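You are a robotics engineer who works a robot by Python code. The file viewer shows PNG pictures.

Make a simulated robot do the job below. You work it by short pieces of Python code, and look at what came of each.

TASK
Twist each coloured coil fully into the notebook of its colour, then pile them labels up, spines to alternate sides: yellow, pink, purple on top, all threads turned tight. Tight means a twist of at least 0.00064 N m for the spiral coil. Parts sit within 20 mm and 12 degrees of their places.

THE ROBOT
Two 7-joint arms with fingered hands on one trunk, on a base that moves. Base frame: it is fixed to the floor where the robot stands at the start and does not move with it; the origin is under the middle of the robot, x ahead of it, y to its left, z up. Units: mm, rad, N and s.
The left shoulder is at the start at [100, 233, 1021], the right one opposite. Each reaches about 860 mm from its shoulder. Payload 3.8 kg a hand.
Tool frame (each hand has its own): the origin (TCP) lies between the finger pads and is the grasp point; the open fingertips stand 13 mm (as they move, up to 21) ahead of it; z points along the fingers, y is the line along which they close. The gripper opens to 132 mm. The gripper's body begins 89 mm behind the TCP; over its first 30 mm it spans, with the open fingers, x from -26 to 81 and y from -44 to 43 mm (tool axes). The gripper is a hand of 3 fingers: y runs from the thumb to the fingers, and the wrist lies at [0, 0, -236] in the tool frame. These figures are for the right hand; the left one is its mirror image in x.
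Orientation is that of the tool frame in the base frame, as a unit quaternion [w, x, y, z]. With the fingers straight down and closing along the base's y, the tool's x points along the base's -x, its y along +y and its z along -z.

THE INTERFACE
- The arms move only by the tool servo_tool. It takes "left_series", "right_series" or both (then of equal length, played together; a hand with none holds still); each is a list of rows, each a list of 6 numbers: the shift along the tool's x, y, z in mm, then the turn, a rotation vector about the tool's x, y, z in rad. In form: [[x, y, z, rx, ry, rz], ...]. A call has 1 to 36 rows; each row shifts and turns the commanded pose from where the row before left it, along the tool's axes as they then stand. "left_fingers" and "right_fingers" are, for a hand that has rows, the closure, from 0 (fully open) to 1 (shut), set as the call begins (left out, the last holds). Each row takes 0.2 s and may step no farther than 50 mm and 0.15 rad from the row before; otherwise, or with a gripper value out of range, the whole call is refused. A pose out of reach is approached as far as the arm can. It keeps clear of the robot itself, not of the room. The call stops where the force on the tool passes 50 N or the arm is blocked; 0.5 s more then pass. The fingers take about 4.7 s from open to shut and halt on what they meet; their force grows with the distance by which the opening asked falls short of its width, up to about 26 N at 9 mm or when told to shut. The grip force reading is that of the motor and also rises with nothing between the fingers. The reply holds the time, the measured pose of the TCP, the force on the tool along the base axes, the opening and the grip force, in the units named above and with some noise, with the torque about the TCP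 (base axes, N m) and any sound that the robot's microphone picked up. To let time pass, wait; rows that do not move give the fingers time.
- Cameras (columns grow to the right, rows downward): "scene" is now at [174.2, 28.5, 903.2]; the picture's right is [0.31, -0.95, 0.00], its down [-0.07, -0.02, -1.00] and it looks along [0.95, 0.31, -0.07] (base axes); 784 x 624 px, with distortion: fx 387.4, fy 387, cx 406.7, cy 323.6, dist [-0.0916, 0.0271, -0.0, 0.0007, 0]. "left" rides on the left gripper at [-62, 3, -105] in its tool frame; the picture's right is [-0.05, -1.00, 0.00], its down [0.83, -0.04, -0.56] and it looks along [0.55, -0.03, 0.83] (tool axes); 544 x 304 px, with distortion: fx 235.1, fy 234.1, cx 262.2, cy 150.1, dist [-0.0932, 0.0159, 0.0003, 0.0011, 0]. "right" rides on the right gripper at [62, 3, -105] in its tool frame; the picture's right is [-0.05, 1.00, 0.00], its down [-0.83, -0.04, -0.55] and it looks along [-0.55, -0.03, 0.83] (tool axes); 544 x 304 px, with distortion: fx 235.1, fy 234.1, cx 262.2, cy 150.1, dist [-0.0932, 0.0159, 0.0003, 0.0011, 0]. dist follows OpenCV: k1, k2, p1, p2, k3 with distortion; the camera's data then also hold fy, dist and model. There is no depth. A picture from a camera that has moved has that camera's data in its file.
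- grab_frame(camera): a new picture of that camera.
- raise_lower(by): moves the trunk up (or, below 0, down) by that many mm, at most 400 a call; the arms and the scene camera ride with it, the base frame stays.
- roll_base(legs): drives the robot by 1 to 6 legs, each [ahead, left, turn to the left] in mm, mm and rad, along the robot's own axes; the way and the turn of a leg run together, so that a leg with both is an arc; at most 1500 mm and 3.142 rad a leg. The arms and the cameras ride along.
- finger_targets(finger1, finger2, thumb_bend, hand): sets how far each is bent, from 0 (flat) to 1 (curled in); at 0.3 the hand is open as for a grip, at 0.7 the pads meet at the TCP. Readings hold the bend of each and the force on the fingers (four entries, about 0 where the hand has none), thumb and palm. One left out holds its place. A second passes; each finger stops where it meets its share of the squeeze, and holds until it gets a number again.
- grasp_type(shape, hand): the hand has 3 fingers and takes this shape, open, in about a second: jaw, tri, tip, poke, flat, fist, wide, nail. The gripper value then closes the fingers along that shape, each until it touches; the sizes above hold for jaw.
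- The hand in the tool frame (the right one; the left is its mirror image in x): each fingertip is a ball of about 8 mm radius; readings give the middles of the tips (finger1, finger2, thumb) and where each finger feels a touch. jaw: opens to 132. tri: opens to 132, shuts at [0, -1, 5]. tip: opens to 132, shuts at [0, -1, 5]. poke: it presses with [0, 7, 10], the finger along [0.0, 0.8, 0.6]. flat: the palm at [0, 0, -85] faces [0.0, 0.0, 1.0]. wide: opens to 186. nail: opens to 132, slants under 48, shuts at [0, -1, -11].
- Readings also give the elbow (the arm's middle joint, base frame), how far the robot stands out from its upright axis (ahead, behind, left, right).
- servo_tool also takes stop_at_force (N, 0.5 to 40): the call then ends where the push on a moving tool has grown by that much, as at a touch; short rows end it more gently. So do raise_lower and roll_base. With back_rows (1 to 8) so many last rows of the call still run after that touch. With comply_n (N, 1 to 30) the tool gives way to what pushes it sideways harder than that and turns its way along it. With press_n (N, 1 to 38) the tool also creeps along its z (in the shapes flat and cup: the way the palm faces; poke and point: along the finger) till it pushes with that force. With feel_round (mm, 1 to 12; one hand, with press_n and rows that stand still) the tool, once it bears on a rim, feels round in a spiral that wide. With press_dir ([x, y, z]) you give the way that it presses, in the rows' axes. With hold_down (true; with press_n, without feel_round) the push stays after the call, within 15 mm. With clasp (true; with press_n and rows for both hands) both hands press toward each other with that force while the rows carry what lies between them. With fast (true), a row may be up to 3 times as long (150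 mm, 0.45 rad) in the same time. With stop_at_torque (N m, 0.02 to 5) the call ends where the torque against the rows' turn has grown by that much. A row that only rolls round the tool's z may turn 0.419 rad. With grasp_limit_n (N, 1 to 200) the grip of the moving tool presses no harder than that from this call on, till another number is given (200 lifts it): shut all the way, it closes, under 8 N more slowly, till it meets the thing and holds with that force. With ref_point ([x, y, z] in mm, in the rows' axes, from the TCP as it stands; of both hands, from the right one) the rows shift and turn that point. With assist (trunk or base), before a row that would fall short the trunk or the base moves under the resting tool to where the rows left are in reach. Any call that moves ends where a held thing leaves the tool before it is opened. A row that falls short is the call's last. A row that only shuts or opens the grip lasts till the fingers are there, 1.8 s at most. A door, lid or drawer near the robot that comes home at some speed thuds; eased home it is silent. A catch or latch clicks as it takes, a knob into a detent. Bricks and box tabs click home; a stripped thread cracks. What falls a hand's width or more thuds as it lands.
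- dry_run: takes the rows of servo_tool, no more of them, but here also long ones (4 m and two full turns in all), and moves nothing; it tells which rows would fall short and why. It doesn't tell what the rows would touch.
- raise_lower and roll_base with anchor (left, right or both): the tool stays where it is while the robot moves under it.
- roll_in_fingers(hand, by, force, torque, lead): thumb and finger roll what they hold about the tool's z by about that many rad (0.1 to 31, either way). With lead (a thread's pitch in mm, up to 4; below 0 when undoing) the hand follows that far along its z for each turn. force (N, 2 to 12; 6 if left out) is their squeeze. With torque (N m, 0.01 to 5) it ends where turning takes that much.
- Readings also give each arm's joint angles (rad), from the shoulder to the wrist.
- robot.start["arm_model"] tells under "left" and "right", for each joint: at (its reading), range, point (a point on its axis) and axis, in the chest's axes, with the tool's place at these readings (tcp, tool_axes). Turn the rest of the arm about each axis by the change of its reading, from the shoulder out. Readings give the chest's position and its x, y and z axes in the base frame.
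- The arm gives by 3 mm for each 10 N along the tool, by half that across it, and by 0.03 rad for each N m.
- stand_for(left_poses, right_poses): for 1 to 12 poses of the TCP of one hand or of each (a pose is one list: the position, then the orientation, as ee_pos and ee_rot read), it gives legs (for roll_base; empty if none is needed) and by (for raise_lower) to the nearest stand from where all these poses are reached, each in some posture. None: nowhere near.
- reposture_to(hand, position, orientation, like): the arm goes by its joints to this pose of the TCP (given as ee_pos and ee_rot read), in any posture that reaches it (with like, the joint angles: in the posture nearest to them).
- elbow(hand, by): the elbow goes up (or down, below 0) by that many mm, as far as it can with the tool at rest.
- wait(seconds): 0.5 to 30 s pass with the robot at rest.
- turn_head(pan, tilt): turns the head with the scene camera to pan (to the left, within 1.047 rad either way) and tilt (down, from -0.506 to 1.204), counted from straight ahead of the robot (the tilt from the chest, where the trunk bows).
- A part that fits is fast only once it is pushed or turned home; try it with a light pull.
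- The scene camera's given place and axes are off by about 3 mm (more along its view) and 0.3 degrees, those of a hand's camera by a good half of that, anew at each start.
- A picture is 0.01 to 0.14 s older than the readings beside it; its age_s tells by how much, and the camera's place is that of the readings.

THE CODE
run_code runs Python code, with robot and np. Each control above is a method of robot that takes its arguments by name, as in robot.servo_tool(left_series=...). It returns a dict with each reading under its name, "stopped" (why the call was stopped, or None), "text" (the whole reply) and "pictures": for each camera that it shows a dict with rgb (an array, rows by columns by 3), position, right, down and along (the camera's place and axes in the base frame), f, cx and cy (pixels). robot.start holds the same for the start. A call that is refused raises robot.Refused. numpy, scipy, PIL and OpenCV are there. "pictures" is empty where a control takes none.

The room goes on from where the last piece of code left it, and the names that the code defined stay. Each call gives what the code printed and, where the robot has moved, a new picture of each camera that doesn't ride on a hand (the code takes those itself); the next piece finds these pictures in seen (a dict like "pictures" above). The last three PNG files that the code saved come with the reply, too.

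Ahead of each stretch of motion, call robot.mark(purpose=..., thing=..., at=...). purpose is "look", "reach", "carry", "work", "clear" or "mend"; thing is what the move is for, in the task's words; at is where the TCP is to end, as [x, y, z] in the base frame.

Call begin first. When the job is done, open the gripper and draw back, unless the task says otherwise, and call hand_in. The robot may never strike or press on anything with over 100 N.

Request:
begin()

```text
The code runs in /workdir/runs/start0.
clock: 0.0
left_ee_pos: [403.9, 307.9, 1032.2]
left_ee_rot: [0.0, 0.0, 1.0, 0.0]
left_wrist_force: [0.0, -0.3, 0.0]
left_moment: [0.0, 0.01, 0.04]
left_opening: 132.1
left_grip_force: 0.1
left_shape: jaw
left_bend: [0.3, 0.3, 0.3]
left_finger forces: [0.0, 0.0, 0.0, 0.1, 0.1, 0.1]
left_fingertips: [[-11.9, 73.7, 4.5], [12.1, 73.5, 5.1], [-0.1, -75.5, 3.4]]
left_joint angles: [2.318, 1.672, -1.054, 1.948, -1.026, 2.011, -0.609]
left_elbow: [232.9, 508.1, 1127.1]
right_ee_pos: [498.0, -167.3, 1051.2]
right_ee_rot: [0.001, 0.0, 1.0, -0.001]
right_wrist_force: [-0.4, -0.6, 0.0]
right_moment: [-0.01, -0.01, 0.01]
right_opening: 132.0
right_grip_force: 0.1
right_shape: jaw
right_bend: [0.3, 0.3, 0.3]
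right_finger forces: [0.0, 0.0, 0.0, 0.1, 0.0, 0.1]
right_fingertips: [[11.9, 74.0, 4.7], [-11.8, 74.3, 5.1], [-0.3, -74.6, 3.8]]
right_joint angles: [2.41, 1.138, -1.122, 1.564, -1.173, 2.011, 2.665]
right_elbow: [352.4, -391.7, 1151.3]
trunk travel left (down, up): [-311.0, 170.0]
robot x, y, heading: [-1.6, 1.9, 0.001]
stands out: [547.0, 287.0, 576.0, 463.0]
chest position: [53.2, 0.4, 1012.3]
chest axes: [[0.8495, 0.0, -0.5275], [0.0, 1.0, 0.0], [0.5275, 0.0, 0.8495]]
head pan, tilt: [0.316, 0.075]
at 0 s; pictures: scene
```

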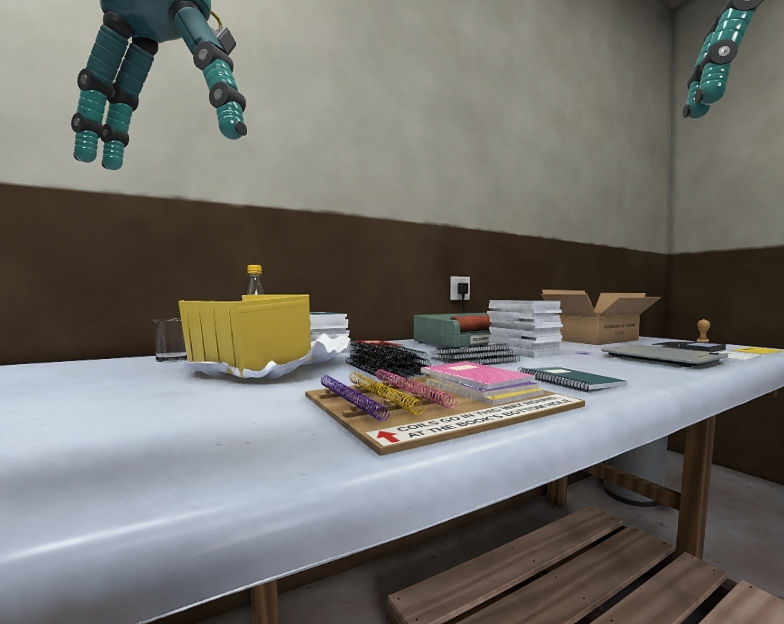

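```python
import numpy as np, cv2
from PIL import Image
s=robot.start
for k,v in s.items():
    if k not in('pictures','text'): print(k,v)
print(s['pictures'].keys())
for c in ['scene','left','right']:
    r=robot.grab_frame(camera=c)
    p=r['pictures'][c]
    print({k:v for k,v in p.items() if k!='rgb'})
    im=Image.fromarray(p['rgb']); im=im.resize((im.width*2,im.height*2),Image.LANCZOS); im.save(c+'.png')
```

```text
stopped None
clock 0.0
left_ee_pos [403.9, 307.9, 1032.2]
left_ee_rot [0.0, 0.0, 1.0, 0.0]
left_wrist_force [0.0, -0.3, 0.0]
left_moment [0.0, 0.01, 0.04]
left_opening 132.1
left_grip_force 0.1
left_shape jaw
left_bend [0.3, 0.3, 0.3]
left_finger forces [0.0, 0.0, 0.0, 0.1, 0.1, 0.1]
left_fingertips [[-11.9, 73.7, 4.5], [12.1, 73.5, 5.1], [-0.1, -75.5, 3.4]]
left_joint angles [2.318, 1.672, -1.054, 1.948, -1.026, 2.011, -0.609]
left_elbow [232.9, 508.1, 1127.1]
right_ee_pos [498.0, -167.3, 1051.2]
right_ee_rot [0.001, 0.0, 1.0, -0.001]
right_wrist_force [-0.4, -0.6, 0.0]
right_moment [-0.01, -0.01, 0.01]
right_opening 132.0
right_grip_force 0.1
right_shape jaw
right_bend [0.3, 0.3, 0.3]
right_finger forces [0.0, 0.0, 0.0, 0.1, 0.0, 0.1]
right_fingertips [[11.9, 74.0, 4.7], [-11.8, 74.3, 5.1], [-0.3, -74.6, 3.8]]
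right_joint angles [2.41, 1.138, -1.122, 1.564, -1.173, 2.011, 2.665]
right_elbow [352.4, -391.7, 1151.3]
trunk travel left (down, up) [-311.0, 170.0]
robot x, y, heading [-1.6, 1.9, 0.001]
stands out [547.0, 287.0, 576.0, 463.0]
chest position [53.2, 0.4, 1012.3]
chest axes [[0.8495, 0.0, -0.5275], [0.0, 1.0, 0.0], [0.5275, 0.0, 0.8495]]
head pan, tilt [0.316, 0.075]
arm_model {'left': {'at': [2.31727, 1.6722, -1.05348, 1.94796, -1.02643, 2.00992, -0.60895], 'range': [[-1.15192, 2.96706], [-0.40143, 2.56563], [-2.56563, 2.56563], [0.03491, 2.51327], [-2.86234, 2.86234], [-2.00713, 2.00713], [-3.00197, 3.00197]], 'point': [[20.0, 173.9, 0.0], [35.0, 232.8, 32.7], [49.0, 319.5, 73.1], [90.2, 508.9, 192.5], [118.0, 458.1, 273.7], [161.7, 308.1, 402.3], [190.7, 308.0, 355.6]], 'axis': [[0.0, -0.9553, -0.2955], [-0.6791, -0.2169, 0.7013], [-0.1449, -0.897, -0.4177], [0.9461, -0.002, -0.3239], [-0.216, 0.7414, -0.6353], [0.6964, 0.573, 0.432], [-0.5276, 0.0008, 0.8495]], 'slides': [False, False, False, False, False, False, False], 'tcp': [286.4, 307.9, 201.5], 'tool_axes': [[-0.8495, -0.0013, -0.5276], [-0.0007, 1.0, -0.0014], [0.5276, -0.0008, -0.8495]]}, 'right': {'at': [2.40995, 1.13795, -1.12172, 1.56329, -1.17269, 2.00992, 2.66547], 'range': [[-1.15192, 2.96706], [-0.40143, 2.56563], [-2.56563, 2.56563], [0.03491, 2.51327], [-2.86234, 2.86234], [-2.00713, 2.00713], [-3.00197, 3.00197]], 'point': [[20.0, -173.9, 0.0], [33.6, -232.4, 34.0], [76.9, -286.9, 101.2], [181.4, -390.0, 275.1], [206.7, -330.2, 350.8], [232.6, -167.4, 468.2], [261.6, -167.4, 421.5]], 'axis': [[0.0, -0.9553, 0.2955], [0.7441, -0.1974, -0.6383], [0.4469, -0.563, 0.6952], [-0.8859, -0.1706, 0.4314], [0.1276, 0.8045, 0.5802], [-0.7546, 0.4583, -0.4696], [0.5284, 0.0, -0.849]], 'slides': [False, False,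 False, False, False, False, False], 'tcp': [357.4, -167.4, 267.6], 'tool_axes': [[-0.849, -0.0001, -0.5284], [-0.0001, 1.0, -0.0001], [0.5284, 0.0, -0.849]]}}
dict_keys(['scene', 'right', 'left'])
{'position': array([174.2,  28.5, 903.2]), 'right': array([ 0.3113, -0.9503,  0.    ]), 'down': array([-0.0708, -0.0232, -0.9972]), 'along': array([ 0.9477,  0.3104, -0.0745]), 'f': 387.4, 'cx': 406.7, 'cy': 323.6, 'fy': 387.0, 'dist': array([-0.0916,  0.0271, -0.    ,  0.0007,  0.    ]), 'model': 'radial', 'age_s': 0.038}
{'position': array([ 463.8,  310.8, 1136.7]), 'right': array([ 5.370e-02, -9.986e-01,  3.000e-04]), 'down': array([-0.8306, -0.0445,  0.5551]), 'along': array([-0.5543, -0.03  , -0.8318]), 'f': 235.1, 'cx': 262.2, 'cy': 150.1, 'fy': 234.1, 'dist': array([-0.0932,  0.0159,  0.0003,  0.0011,  0.    ]), 'model': 'radial', 'age_s': 0.038}
{'position': array([ 435.6, -163.9, 1155.8]), 'right': array([ 5.350e-02,  9.986e-01, -1.000e-04]), 'down': array([ 0.83  , -0.0444,  0.556 ]), 'along': array([ 0.5551, -0.0297, -0.8312]), 'f': 235.1, 'cx': 262.2, 'cy': 150.1, 'fy': 234.1, 'dist': array([-0.0932,  0.0159,  0.0003,  0.0011,  0.    ]), 'model': 'radial', 'age_s': 0.034}
at 0 s; pictures: scene.png, left.png, right.png
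```

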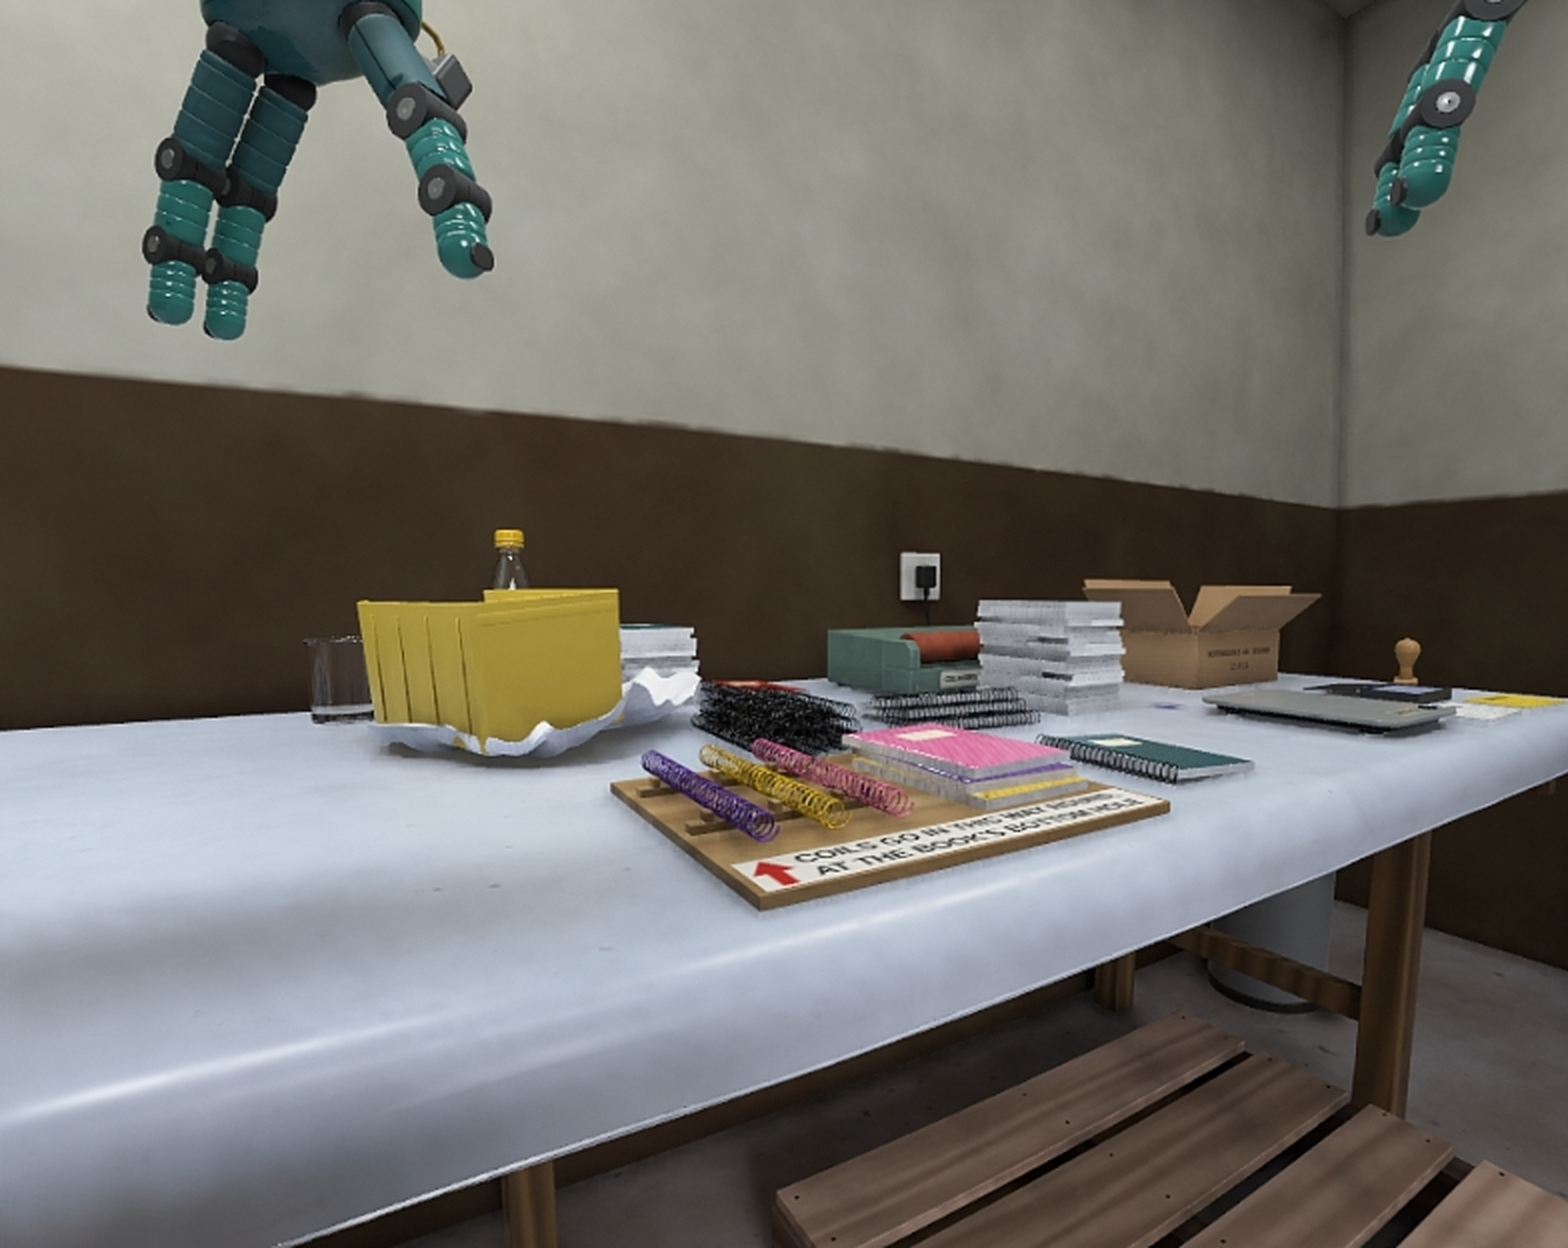

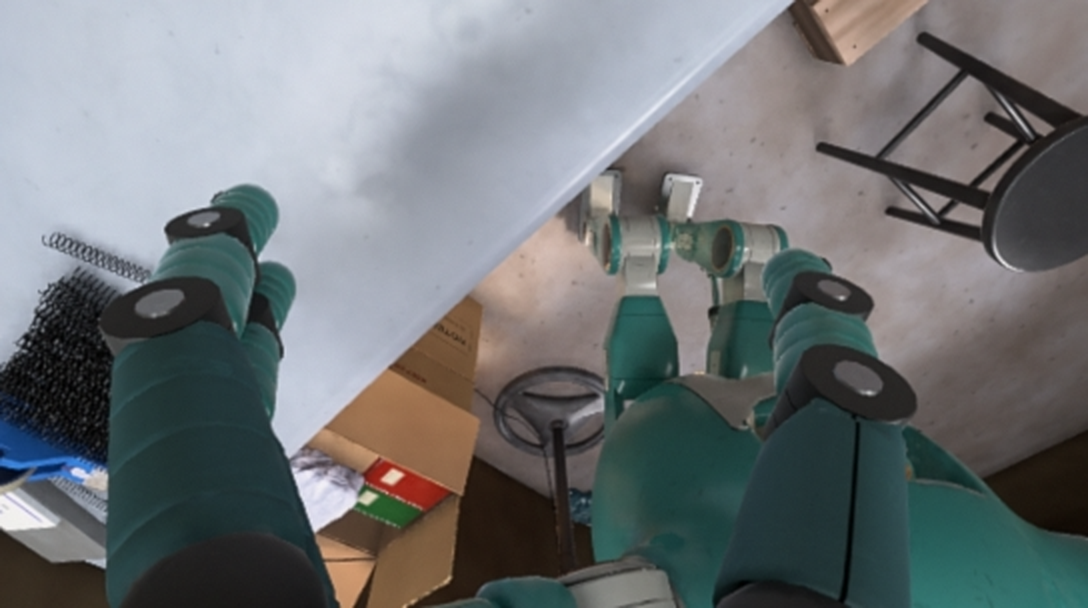

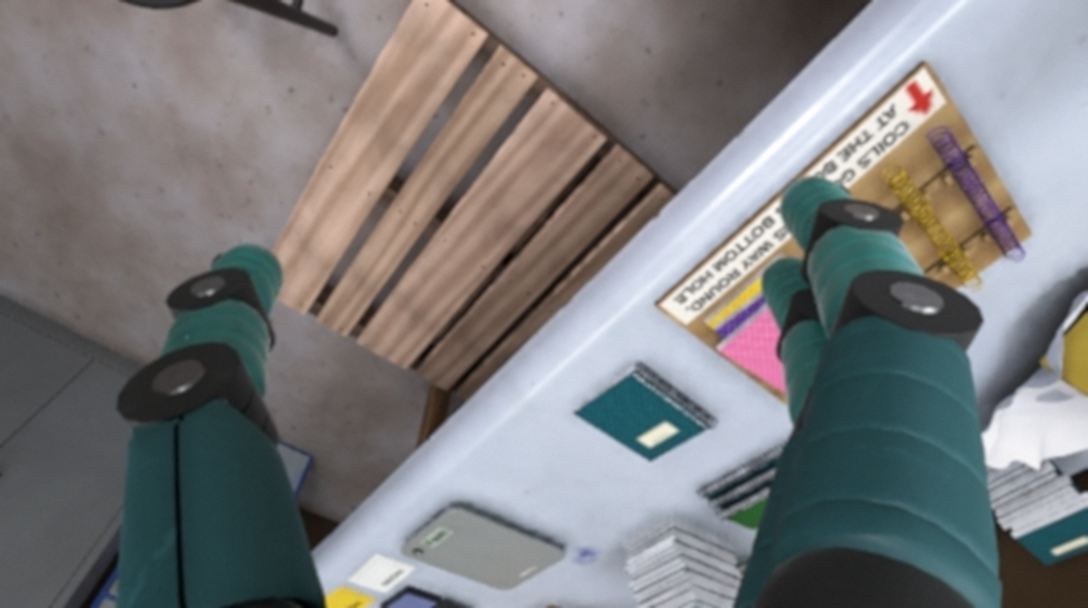

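```python
from scipy.spatial.transform import Rotation as Rot
np.set_printoptions(precision=3,suppress=True,linewidth=160)
def grab(c,n=1):
    ps=[robot.grab_frame(camera=c) for _ in range(n)]
    p=dict(ps[-1]['pictures'][c])
    if n>1: p['rgb']=np.clip(np.mean([q['pictures'][c]['rgb'].astype(float) for q in ps],0)+.5,0,255).astype(np.uint8)
    return p
def crop(p,box,k,name,grid=0):
    im=Image.fromarray(p['rgb'] if isinstance(p,dict) else p).crop(box)
    im=im.resize((im.width*k,im.height*k),Image.BICUBIC)
    if grid:
        a=np.array(im)
        for x in range((box[0]//grid+1)*grid,box[2],grid):
            X=int((x-box[0]+.5)*k); cv2.line(a,(X,0),(X,10),(255,255,0),1); cv2.putText(a,str(x),(X-12,22),0,0.4,(255,255,0),1)
        for y in range((box[1]//grid+1)*grid,box[3],grid):
            Y=int((y-box[1]+.5)*k); cv2.line(a,(0,Y),(10,Y),(255,255,0),1); cv2.putText(a,str(y),(12,Y+4),0,0.4,(255,255,0),1)
        im=Image.fromarray(a)
    im.save(name)
def K(p): return np.array([[p['f'],0,p['cx']],[0,p.get('fy',p['f']),p['cy']],[0,0,1.]])
def ray(p,uv):
    x=cv2.undistortPointsIter(np.array([[uv]],float),K(p),np.array(p['dist'],float),None,None,(3,50,1e-9))[0,0]
    d=x[0]*np.array(p['right'])+x[1]*np.array(p['down'])+np.array(p['along'])
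    return np.array(p['position'],float),d/np.linalg.norm(d)
def onz(p,uv,z):
    o,d=ray(p,uv); return o+d*(z-o[2])/d[2]
def proj(p,P):
    P=np.atleast_2d(np.array(P,float))-p['position']
    Q=np.stack([P@p['right'],P@p['down'],P@p['along']],1)
    uv,_=cv2.projectPoints(Q,np.zeros(3),np.zeros(3),K(p),np.array(p['dist'],float))
    return uv[:,0]
def tri(*obs):
    A=np.zeros((3,3));b=np.zeros(3);rs=[]
    for p,uv in obs:
        o,d=ray(p,uv);M=np.eye(3)-np.outer(d,d);A+=M;b+=M@o;rs.append((o,d))
    X=np.linalg.solve(A,b)
    return X,[round(float(np.linalg.norm(np.cross(X-o,d))),2) for o,d in rs]
S0=grab('scene',6);R0=grab('right',6);L0=grab('left',3)
crop(S0,(295,330,635,470),5,'a.png',20)
crop(R0,(280,20,530,240),5,'b.png',20)
print(robot.grab_frame(camera='scene').keys())
```

```text
dict_keys(['stopped', 'text', 'taken', 'pictures'])
at 0 s; pictures: a.png, b.png
```

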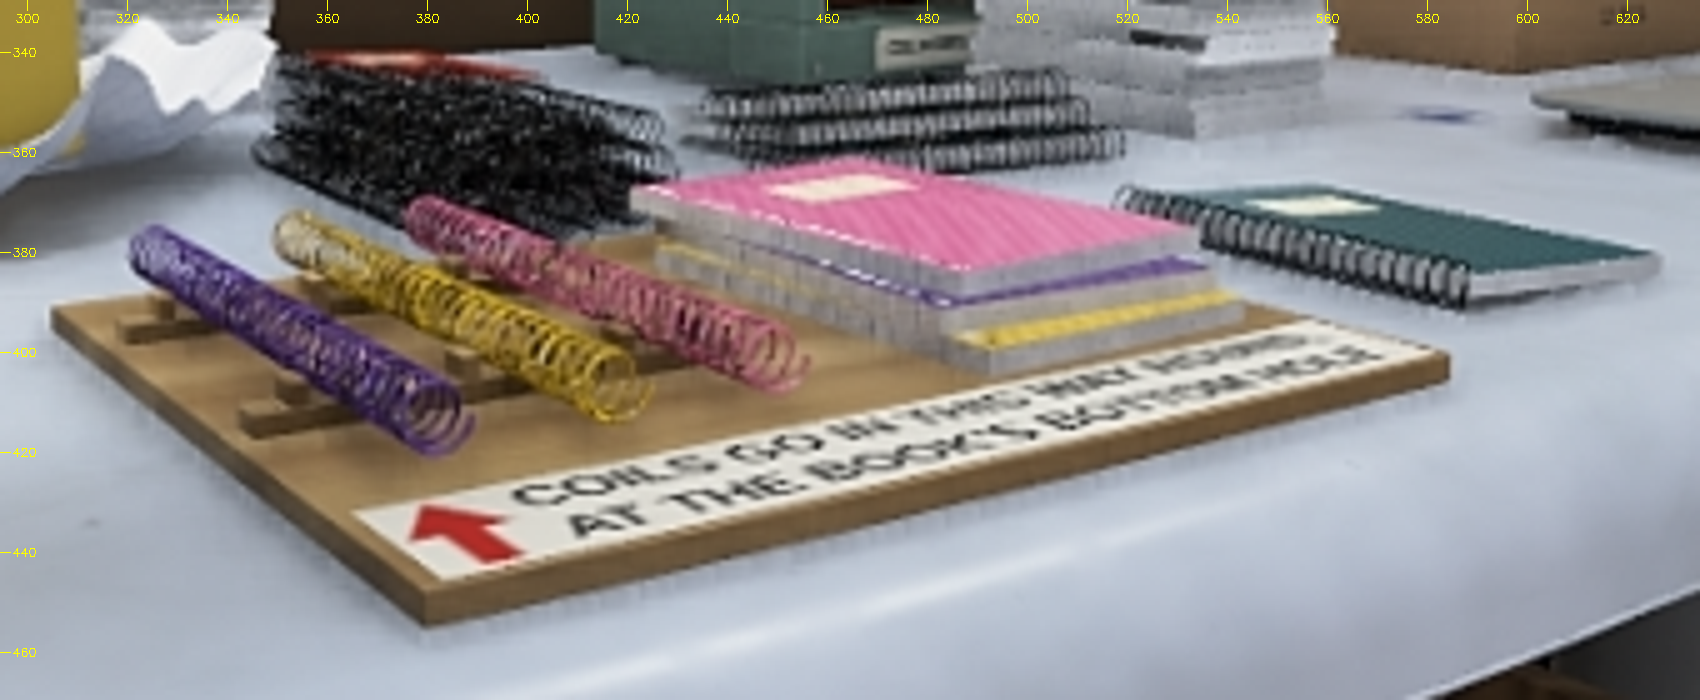

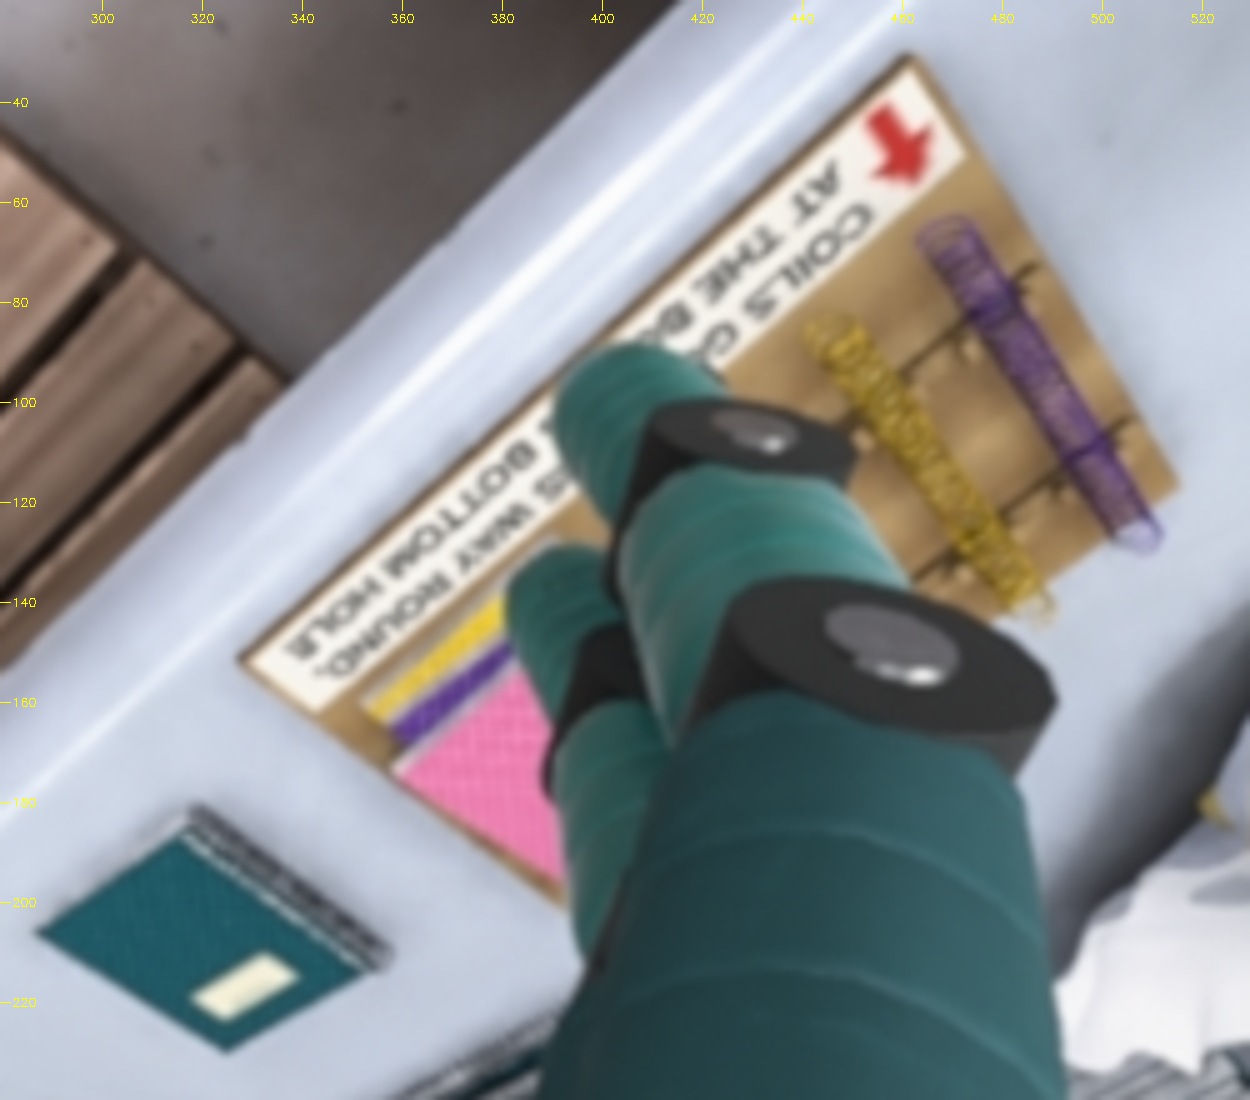

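```python
a=lambda X,Y:(295+X/5-.5,330+Y/5-.5)
b=lambda X,Y:(280+X/5-.5,20+Y/5-.5)
pairs={'FL':((425,594),(912,57)),'FR':((1449,352),(240,660)),'BL':((52,306),(1181,487)),
'purple near':((438,420),(945,237)),'purple far':((152,248),(1140,532)),'yel near':((618,388),(830,332)),'yel far':((297,234),(1035,602)),
'pinkbook FR':((1200,228),(393,770)),'yelbook FR':((1243,296),(362,705)),'green FR':((1660,254),(36,932)),'green BR':((1320,184),(226,1053)),'arrowtip':((425,505),(918,185))}
PT={}
for k,(u,v) in pairs.items():
    X,e=tri((S0,a(*u)),(R0,b(*v)));PT[k]=X;print(k,X,e)
print(np.linalg.norm(PT['FL']-PT['FR']),np.linalg.norm(PT['FL']-PT['BL']))
d=PT['FR']-PT['FL'];print(np.arctan2(d[1],d[0])+np.pi/2)
d=PT['BL']-PT['FL'];print(np.arctan2(d[1],d[0]))
# pallet
print(tri((S0,(591,506)),(R0,(222,196))))
for uv in [(388,596),(591,506),(784,598)]: print([onz(S0,uv,z) for z in (0,140,300)])
for uv in [(207,0),(224,0),(135,128),(140,150),(222,196),(337,96)]: print('R',uv,[onz(R0,uv,z) for z in (0,140,300)])
for uv in [(424,32),(398,5),(460,2),(411,74),(461,20),(445,106)]: print('L',uv,[onz(L0,uv,z) for z in (0,140,300)])
```

```text
FL [484.382 154.212 764.883] [1.95, 1.95]
FR [708.351 -43.265 765.412] [3.13, 3.13]
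BL [642.86  334.67  765.693] [0.97, 0.97]
purple near [538.286 173.994 779.897] [0.78, 0.78]
purple far [653.716 307.475 782.044] [1.45, 1.45]
yel near [570.734 144.369 780.105] [1.17, 1.17]
yel far [684.758 276.669 782.06 ] [1.46, 1.46]
pinkbook FR [753.244  20.615 785.643] [2.99, 2.99]
yelbook FR [729.308   8.358 771.801] [3.35, 3.35]
green FR [ 863.583 -126.106  763.793] [1.85, 1.85]
green BR [963.126 -24.582 764.369] [1.47, 1.47]
arrowtip [524.521 170.636 765.987] [1.78, 1.78]
298.59587665273915 240.16798239512025
0.8481748727264478
0.8501594230483471
(array([1100.475, -240.068,  447.605]), [125.18, 125.18])
[array([1158.978,  410.828,    0.   ]), array([1006.333,  351.565,  140.   ]), array([831.882, 283.837, 300.   ])]
[array([1886.506, -244.718,    0.   ]), array([1621.091, -202.368,  140.   ]), array([1317.759, -153.968,  300.   ])]
[array([1487.68 , -732.814,    0.   ]), array([1284.085, -614.807,  140.   ]), array([1051.404, -479.942,  300.   ])]
R (207, 0) [array([ 421.079, -399.846,    0.   ]), array([ 422.838, -371.267,  140.   ]), array([ 424.848, -338.604,  300.   ])]
R (224, 0) [array([ 426.575, -327.039,    0.   ]), array([ 427.668, -307.278,  140.   ]), array([ 428.917, -284.694,  300.   ])]
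R (135, 128) [array([1015.834, -924.36 ,    0.   ]), array([ 945.551, -832.247,  140.   ]), array([ 865.228, -726.975,  300.   ])]
R (140, 150) [array([1166.915, -946.772,    0.   ]), array([1078.332, -851.944,  140.   ]), array([ 977.095, -743.569,  300.   ])]
R (222, 196) [array([1572.542, -501.001,    0.   ]), array([1434.826, -460.169,  140.   ]), array([1277.437, -413.503,  300.   ])]
R (337, 96) [array([889.73 , 199.957,   0.   ]), array([834.722, 155.884, 140.   ]), array([771.856, 105.514, 300.   ])]
L (424, 32) [array([ 397.17 , -432.948,    0.   ]), array([ 405.376, -341.345,  140.   ]), array([ 414.755, -236.657,  300.   ])]
L (398, 5) [array([ 491.759, -273.156,    0.   ]), array([ 488.315, -201.234,  140.   ]), array([ 484.38 , -119.037,  300.   ])]
L (460, 2) [array([ 535.299, -551.908,    0.   ]), array([ 526.493, -445.653,  140.   ]), array([ 516.429, -324.22 ,  300.   ])]
L (411, 74) [array([ 201.355, -442.441,    0.   ]), array([ 233.679, -349.669,  140.   ]), array([ 270.62 , -243.644,  300.   ])]
L (461, 20) [array([ 466.219, -590.737,    0.   ]), array([ 465.921, -479.7  ,  140.   ]), array([ 465.581, -352.801,  300.   ])]
L (445, 106) [array([  49.033, -706.668,    0.   ]), array([ 100.117, -581.353,  140.   ]), array([ 158.499, -438.136,  300.   ])]
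at 0 s; pictures: none, as the robot has not moved
```

```python
TH=0.85
U=np.array([np.cos(TH),np.sin(TH),0]);V=np.array([-np.sin(TH),np.cos(TH),0]);Z=np.array([0,0,1.]);O=np.array([484.4,154.2,0])
toB=lambda P:np.array([(P-O)@U,(P-O)@V,P[2]])
frB=lambda u,v,z:O+u*U+v*V+z*Z
for z in (787,789,791):
    c=[onz(S0,a(*q),z) for q in [(965,273),(1200,228),(858,160),(632,188)]]
    print(z,[toB(q) for q in c],[round(np.linalg.norm(c[i]-c[(i+1)%4]),1) for i in range(4)])
print('feet',[onz(L0,uv,20) for uv in [(295,87),(310,86),(333,87),(351,88),(300,108),(345,108)]])
print('table edge',[toB(onz(L0,uv,z)) for z in (740,700) for uv in [(395,3),(305,85),(235,146),(160,214)]])
print('table edge R',[toB(onz(R0,uv,z)) for z in (740,700) for uv in [(433,2),(337,96),(222,205)]])
print('table edge S',[toB(onz(S0,uv,z)) for z in (700,680) for uv in [(140,622),(590,465),(783,393)]])
AM=robot.start['arm_model']
def fk(h,q,chest,full=False):
    m=AM[h];R=np.eye(3);t=np.zeros(3);pts=[];axs=[]
    for i in range(7):
        p=np.array(m['point'][i]);ax=np.array(m['axis'][i]);ax=ax/np.linalg.norm(ax)
        pts.append(R@p+t);axs.append(R@ax)
        Ri=Rot.from_rotvec(ax*(q[i]-m['at'][i])).as_matrix()
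        t=R@(p-Ri@p)+t;R=R@Ri
    cp,C=chest
    P=cp+C@(R@np.array(m['tcp'])+t);T=C@R@np.array(m['tool_axes']).T
    if full: return P,T,[cp+C@p for p in pts],[C@x for x in axs]
    return P,T
def chest_of(r): return np.array(r['chest position']),np.array(r['chest axes']).T
for h in('left','right'): print(fk(h,s[h+'_joint angles'],chest_of(s),True)[:3])
```

```text
787 [array([  73.537, -192.404,  787.   ]), array([  79.773, -289.361,  787.   ]), array([ 222.551, -278.359,  787.   ]), array([ 219.082, -182.507,  787.   ])] [np.float64(97.2), np.float64(143.2), np.float64(95.9), np.float64(145.9)]
789 [array([  67.122, -186.51 ,  789.   ]), array([  73.251, -281.798,  789.   ]), array([ 213.572, -270.985,  789.   ]), array([ 210.162, -176.783,  789.   ])] [np.float64(95.5), np.float64(140.7), np.float64(94.3), np.float64(143.4)]
791 [array([  60.708, -180.615,  791.   ]), array([  66.729, -274.234,  791.   ]), array([ 204.592, -263.611,  791.   ]), array([ 201.242, -171.058,  791.   ])] [np.float64(93.8), np.float64(138.3), np.float64(92.6), np.float64(140.9)]
feet [array([ 99.09 , 130.904,  20.   ]), array([108.649,  58.361,  20.   ]), array([111.136, -55.745,  20.   ]), array([ 112.431, -146.713,   20.   ]), array([-9.975, 91.22 , 20.   ]), array([   4.635, -142.072,   20.   ])]
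table edge [array([-37.046, -20.981, 740.   ]), array([-39.06, 159.41, 740.  ]), array([-35.156, 339.084, 740.   ]), array([-32.081, 632.129, 740.   ]), array([-51.274, -35.078, 700.   ]), array([-53.49 , 163.502, 700.   ]), array([-49.193, 361.293, 700.   ]), array([-45.808, 683.886, 700.   ])]
table edge R [array([-62.383,  -1.294, 740.   ]), array([ -65.025, -209.627,  740.   ]), array([ -74.999, -587.878,  740.   ]), array([-42.295,  15.251, 700.   ]), array([ -45.192, -213.124,  700.   ]), array([ -56.125, -627.762,  700.   ])]
table edge S [array([-33.158, 187.109, 700.   ]), array([ -34.418, -261.878,  700.   ]), array([ -56.95, -915.32,  700.  ]), array([ -6.976, 190.753, 680.   ]), array([  -8.36 , -302.426,  680.   ]), array([  -33.11 , -1020.183,   680.   ])]
(array([ 402.572,  308.38 , 1032.472]), array([[-1.   , -0.001, -0.001],
       [-0.001,  1.   , -0.   ],
       [ 0.001, -0.   , -1.   ]]), [array([  70.19,  174.3 , 1001.75]), array([ 100.179,  233.197, 1021.63 ]), array([ 133.397,  319.886, 1048.581]), array([ 231.409,  509.255, 1128.316]), array([ 297.835,  458.431, 1182.637]), array([ 402.739,  308.392, 1268.831]), array([ 402.699,  308.336, 1213.862])])
(array([ 497.804, -167.256, 1050.982]), array([[-1.   , -0.001,  0.001],
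       [-0.001,  1.   , -0.002],
       [-0.001, -0.002, -1.   ]]), [array([  70.19, -173.5 , 1001.75]), array([  99.678, -232.   , 1023.46 ]), array([ 171.905, -286.503, 1057.709]), array([ 352.406, -389.61 , 1150.314]), array([ 413.802, -329.753, 1201.243]), array([ 497.656, -166.867, 1287.223]), array([ 497.645, -166.957, 1232.254])])
at 0 s; pictures: none, as the robot has not moved
```

```python
robot.mark(purpose="reach",thing="coils and notebooks",at=[404,308,1032])
r=robot.raise_lower(by=150,anchor='both');print(r['text'])
r=robot.turn_head(pan=0.25,tilt=0.55);print(r['text'])
```

```text
clock: 2.9
left_ee_pos: [402.7, 307.1, 1031.2]
left_ee_rot: [-0.001, 0.0, 1.0, 0.0]
left_wrist_force: [0.5, 0.5, -0.5]
left_moment: [-0.01, 0.01, 0.0]
left_opening: 132.1
left_grip_force: 0.1
left_shape: jaw
left_bend: [0.3, 0.3, 0.3]
left_finger forces: [0.1, 0.0, 0.0, 0.0, 0.1, 0.1]
left_fingertips: [[-11.9, 73.7, 4.5], [12.1, 73.5, 5.1], [-0.1, -75.5, 3.4]]
left_joint angles: [1.808, 1.576, -1.4, 2.039, -1.276, 1.525, -0.723]
left_elbow: [184.1, 511.1, 1271.6]
right_ee_pos: [498.1, -166.9, 1047.6]
right_ee_rot: [-0.001, 0.0, 1.0, -0.001]
right_wrist_force: [-0.8, -0.1, 0.4]
right_moment: [0.02, -0.01, 0.0]
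right_opening: 132.0
right_grip_force: 0.1
right_shape: jaw
right_bend: [0.3, 0.3, 0.3]
right_finger forces: [0.0, 0.0, 0.0, 0.0, 0.0, 0.0]
right_fingertips: [[11.9, 74.0, 4.7], [-11.8, 74.3, 5.1], [-0.3, -74.6, 3.8]]
right_joint angles: [1.866, 1.044, -1.326, 1.62, -1.323, 1.627, 2.56]
right_elbow: [311.5, -400.0, 1262.3]
trunk travel left (down, up): [-461.0, 20.0]
robot x, y, heading: [-1.6, 1.9, 0.001]
stands out: [549.0, 280.0, 587.0, 469.0]
chest position: [0.5, 0.9, 1166.2]
chest axes: [[0.9759, 0.0, -0.218], [0.0, 1.0, 0.0], [0.218, 0.0, 0.9759]]
head pan, tilt: [0.316, 0.075]
clock: 4.3
left_ee_pos: [403.0, 308.2, 1031.1]
left_ee_rot: [0.0, 0.0, 1.0, 0.0]
left_wrist_force: [-0.1, 0.9, -0.3]
left_moment: [0.01, -0.04, 0.04]
left_opening: 132.1
left_grip_force: 0.0
left_shape: jaw
left_bend: [0.3, 0.3, 0.3]
left_finger forces: [0.0, 0.0, 0.1, 0.1, 0.0, 0.0]
left_fingertips: [[-11.9, 73.7, 4.5], [12.1, 73.5, 5.1], [-0.1, -75.5, 3.4]]
left_joint angles: [1.808, 1.578, -1.398, 2.039, -1.276, 1.525, -0.723]
left_elbow: [184.1, 511.1, 1271.6]
right_ee_pos: [498.1, -168.2, 1051.5]
right_ee_rot: [0.0, 0.0, 1.0, -0.001]
right_wrist_force: [-0.8, 0.2, 0.4]
right_moment: [0.03, 0.01, -0.01]
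right_opening: 132.0
right_grip_force: 0.0
right_shape: jaw
right_bend: [0.3, 0.3, 0.3]
right_finger forces: [0.0, 0.1, 0.1, 0.0, 0.0, 0.0]
right_fingertips: [[11.9, 74.0, 4.7], [-11.8, 74.3, 5.1], [-0.3, -74.6, 3.8]]
right_joint angles: [1.868, 1.045, -1.325, 1.621, -1.321, 1.628, 2.56]
right_elbow: [309.0, -399.6, 1260.5]
trunk travel left (down, up): [-461.0, 20.0]
robot x, y, heading: [-1.6, 1.9, 0.001]
stands out: [549.0, 280.0, 587.0, 469.0]
chest position: [0.3, 0.9, 1166.2]
chest axes: [[0.976, 0.0, -0.2178], [0.0, 1.0, 0.0], [0.2178, 0.0, 0.976]]
head pan, tilt: [0.25, 0.548]
at 4 s; pictures: scene
```

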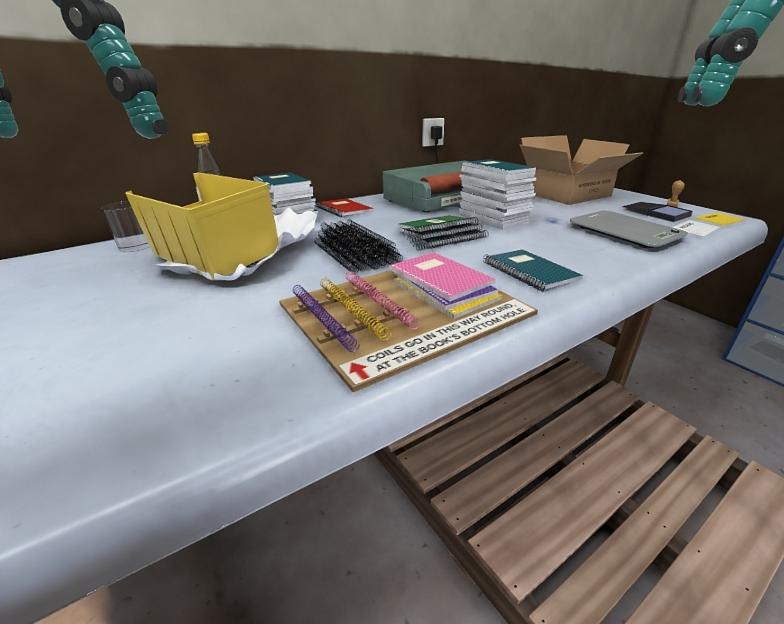

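```python
S1=grab('scene',8);print({k:v for k,v in S1.items() if k!='rgb'})
crop(S1,(270,235,600,400),5,'a.png',20)
for uv in [(378,452),(510,622),(430,500),(470,545),(520,600)]: print([toB(onz(S1,uv,z)) for z in (0,140)])
for uv in [(232,281),(157,268),(315,238),(372,270),(403,262),(545,290),(485,262)]: print(toB(onz(S1,uv,757)))
```

```text
{'position': array([ 194.3,   22.2, 1037.2]), 'right': array([ 0.247, -0.969,  0.   ]), 'down': array([-0.505, -0.129, -0.853]), 'along': array([ 0.827,  0.211, -0.521]), 'f': 387.4, 'cx': 406.7, 'cy': 323.6, 'fy': 387.0, 'dist': array([-0.092,  0.027, -0.   ,  0.001,  0.   ]), 'model': 'radial', 'age_s': 0.032}
[array([ 483.071, -282.387,    0.   ]), array([ 378.638, -226.612,  140.   ])]
[array([-123.96, -273.8 ,    0.  ]), array([-146.457, -219.184,  140.   ])]
[array([ 240.394, -316.64 ,    0.   ]), array([ 168.717, -256.241,  140.   ])]
[array([  68.982, -321.887,    0.   ]), array([  20.442, -260.78 ,  140.   ])]
[array([-104.77 , -328.479,    0.   ]), array([-129.857, -266.482,  140.   ])]
[376.312  41.49  757.   ]
[525.747 149.96  757.   ]
[ 502.161 -166.488  757.   ]
[ 276.162 -181.622  757.   ]
[ 275.624 -248.547  757.   ]
[  47.092 -375.297  757.   ]
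[ 188.862 -377.05   757.   ]
at 4 s; pictures: a.png
```

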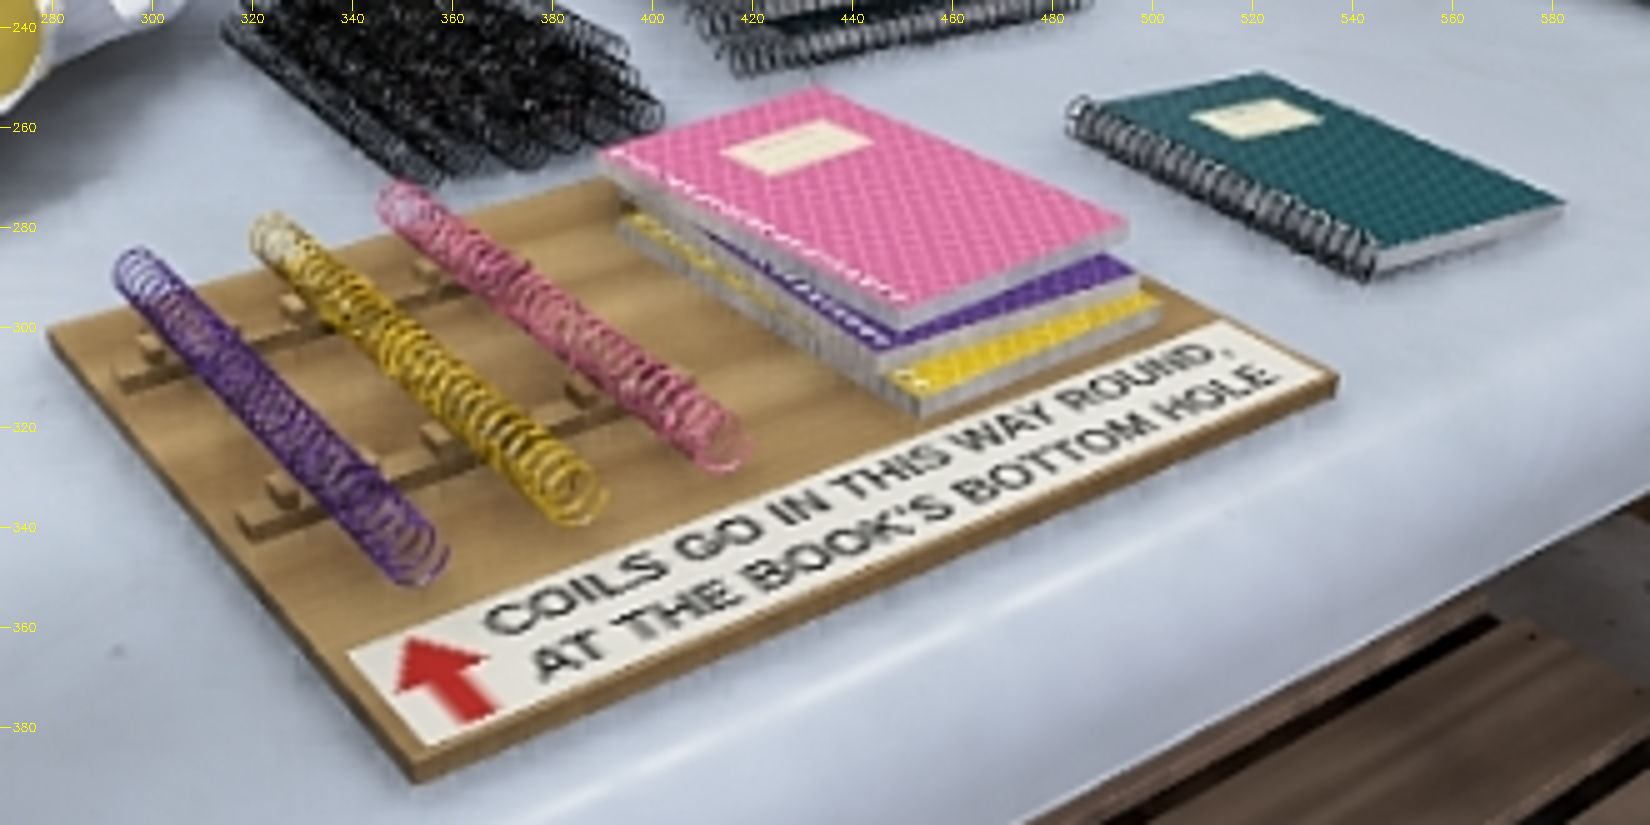

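```python
from scipy.optimize import least_squares
Rz=lambda t:Rot.from_rotvec([0,0,t]).as_matrix()
CH0=(np.array([2,0,1166.2]),np.array(r['chest axes']).T)
def chest_at(P,h): return (np.array([P[0],P[1],0])+Rz(h)@CH0[0],Rz(h)@CH0[1])
def ik(h,P,T,ch,q0):
    lo,hi=np.array(AM[h]['range']).T
    def f(q):
        p,t=fk(h,q,ch)
        return np.r_[(p-P),200*Rot.from_matrix(t@T.T).as_rotvec(),0.5*(q-q0)]
    o=least_squares(f,np.clip(q0,lo+1e-3,hi-1e-3),bounds=(lo,hi))
    return o.x,np.linalg.norm(o.fun[:6])
def down(xdir):
    x=np.array(xdir,float);x/=np.linalg.norm(x);z=-Z;return np.stack([x,np.cross(z,x),z],1)
def frame(z,x):
    z=np.array(z,float);z/=np.linalg.norm(z);x=np.array(x,float);x=x-z*(x@z);x/=np.linalg.norm(x);return np.stack([x,np.cross(z,x),z],1)
dirv=lambda t:np.array([np.cos(t),np.sin(t),0])
qL=np.array(r['left_joint angles']);qR=np.array(r['right_joint angles'])
for (u0,v0,hd) in [(-320,-10,0.45),(-310,-30,0.55),(-300,20,0.35)]:
    P0=frB(u0,v0,0);ch=chest_at(P0,hd);print('stand',P0,hd)
    d=dirv(hd+1.3);sp=np.cross(Z,d)
    Bc=P0+Rz(hd)@np.array([470,220,900]);print('book at',toB(Bc),'tail',toB(Bc+55*sp-250*d))
    for n,h,P,T in [('pile','left',frB(130,-235,770),down(V)),('coil','left',frB(150,-115,783),down(-U)),('aside','left',frB(130,100,765),down(V)),('aside2','left',frB(130,240,765),down(V)),
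      ('work','left',Bc,down(sp)),('hand','left',Bc+55*sp-160*d,down(-d)),('tw0','right',Bc+55*sp-250*d,frame(d,Z)),('tw1','right',Bc+55*sp-90*d,frame(d,Z))]:
        q,e=ik(h,P,T,ch,qL if h=='left' else qR);print(' ',n,q,round(e,1))
```

```text
stand [280.718 -92.81    0.   ] 0.45
book at [198.571   9.607 900.   ] tail [   0.085 -152.036  900.   ]
  pile [ 1.615  0.318 -1.593  1.124 -1.592  1.207 -1.59 ] 0.0
  coil [ 1.532  0.706 -1.553  1.572 -1.699  1.214  0.045] 0.0
  aside [ 1.386  1.291 -1.688  2.056 -1.863  1.016 -1.589] 0.0
  aside2 [ 1.291  1.643 -1.775  2.091 -1.824  0.829 -1.924] 0.0
  work [ 1.643  1.165 -1.497  1.826 -1.509  1.314 -0.84 ] 0.0
  hand [ 1.706  0.886 -1.474  2.079 -1.594  1.357  1.283] 0.0
  tw0 [ 0.377  0.876 -0.775  2.072 -0.666  0.327  2.922] 0.0
  tw1 [ 0.768  0.546 -1.085  1.825 -0.713  0.041  3.002] 0.0
stand [302.344 -98.496   0.   ] 0.55
book at [204.023  41.28  900.   ] tail [  22.666 -139.372  900.   ]
  pile [ 1.632  0.246 -1.598  1.121 -1.599  1.212 -1.616] 0.0
  coil [ 1.55   0.633 -1.558  1.558 -1.705  1.224  0.007] 0.0
  aside [ 1.41   1.222 -1.685  2.026 -1.851  1.036 -1.652] 0.0
  aside2 [ 1.314  1.571 -1.747  2.049 -1.799  0.869 -1.999] 0.0
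  work [ 1.643  1.165 -1.497  1.826 -1.509  1.314 -0.84 ] 0.0
  hand [ 1.706  0.886 -1.474  2.079 -1.594  1.357  1.283] 0.0
  tw0 [ 0.377  0.876 -0.775  2.072 -0.666  0.327  2.922] 0.0
  tw1 [ 0.768  0.546 -1.085  1.825 -0.713  0.041  3.002] 0.0
stand [271.379 -57.984   0.   ] 0.35
book at [217.937 -12.262 900.   ] tail [   4.306 -153.282  900.   ]
  pile [ 1.607  0.366 -1.594  1.185 -1.605  1.202 -1.475] 0.0
  coil [ 1.509  0.753 -1.542  1.651 -1.73   1.221  0.178] 0.0
  aside [ 1.355  1.335 -1.699  2.168 -1.945  1.019 -1.403] 0.0
  aside2 [ 1.258  1.716 -1.821  2.231 -1.966  0.8   -1.71 ] 0.0
  work [ 1.643  1.165 -1.497  1.826 -1.509  1.314 -0.84 ] 0.0
  hand [ 1.706  0.886 -1.474  2.079 -1.594  1.357  1.283] 0.0
  tw0 [ 0.377  0.876 -0.775  2.072 -0.666  0.327  2.922] 0.0
  tw1 [ 0.768  0.546 -1.085  1.825 -0.713  0.041  3.002] 0.0
at 4 s; pictures: none, as the robot has not moved
```

```python
P0=frB(-320,10,0);hd=0.45
dl=Rz(-hd/2)@(P0-np.array([-1.6,1.9,0]))/(np.sin(hd/2)/(hd/2));print(dl)
robot.mark(purpose="reach",thing="coils and notebooks",at=list(map(float,P0+Rz(hd)@np.array([404,308,1032]))))
r=robot.roll_base(legs=[[float(dl[0]),float(dl[1]),hd]]);print(r['text'])
r=robot.turn_head(pan=0.2,tilt=0.55)
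S2=grab('scene',8);print({k:v for k,v in S2.items() if k!='rgb'})
```

```text
[ 244.427 -140.271    0.   ]
clock: 10.7
left_ee_pos: [492.2, 366.8, 1032.0]
left_ee_rot: [0.0, -0.211, 0.977, 0.0]
left_wrist_force: [0.5, 0.4, -0.8]
left_moment: [0.02, 0.01, 0.01]
left_opening: 132.1
left_grip_force: 0.0
left_shape: jaw
left_bend: [0.3, 0.3, 0.3]
left_finger forces: [0.0, 0.0, 0.0, 0.1, 0.0, 0.1]
left_fingertips: [[-11.9, 73.7, 4.5], [12.1, 73.5, 5.1], [-0.1, -75.5, 3.4]]
left_joint angles: [1.81, 1.578, -1.398, 2.039, -1.276, 1.525, -0.723]
left_elbow: [208.6, 464.6, 1272.7]
right_ee_pos: [774.6, -27.4, 1051.5]
right_ee_rot: [0.001, -0.21, 0.978, 0.001]
right_wrist_force: [0.1, 0.0, 0.5]
right_moment: [-0.01, 0.0, 0.01]
right_opening: 132.0
right_grip_force: 0.0
right_shape: jaw
right_bend: [0.3, 0.3, 0.3]
right_finger forces: [0.1, 0.1, 0.0, 0.1, 0.0, 0.0]
right_fingertips: [[11.9, 74.0, 4.7], [-11.8, 74.3, 5.1], [-0.3, -74.6, 3.8]]
right_joint angles: [1.869, 1.045, -1.325, 1.621, -1.321, 1.628, 2.56]
right_elbow: [700.1, -316.3, 1263.6]
trunk travel left (down, up): [-461.0, 21.0]
robot x, y, heading: [250.0, -77.8, 0.421]
stands out: [549.0, 280.0, 587.0, 469.0]
chest position: [251.2, -77.4, 1165.3]
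chest axes: [[0.8897, 0.4013, -0.2178], [-0.4112, 0.9116, 0.0], [0.1985, 0.0896, 0.976]]
head pan, tilt: [0.25, 0.548]
stops so far: 1
stopped in leg 1: the robot was blocked (the scanner: something stands in the base's way); the commanded pose is now the measured one
{'position': array([ 422.5,   17.9, 1037.2]), 'right': array([ 0.586, -0.81 ,  0.   ]), 'down': array([-0.422, -0.306, -0.853]), 'along': array([ 0.691,  0.5  , -0.521]), 'f': 387.4, 'cx': 406.7, 'cy': 323.6, 'fy': 387.0, 'dist': array([-0.092,  0.027, -0.   ,  0.001,  0.   ]), 'model': 'radial', 'age_s': 0.034}
at 12 s; pictures: scene
```

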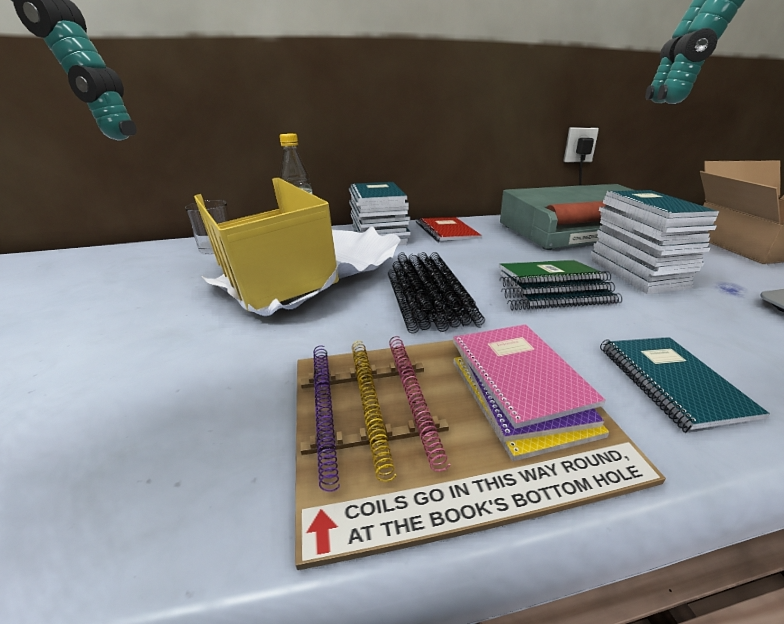

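```python
crop(S2,(285,325,465,505),7,'a.png',20)
crop(S2,(440,315,620,470),8,'b.png',20)
crop(S2,(590,325,780,445),8,'c.png',20)
```

```text
at 12 s; pictures: a.png, b.png, c.png
```

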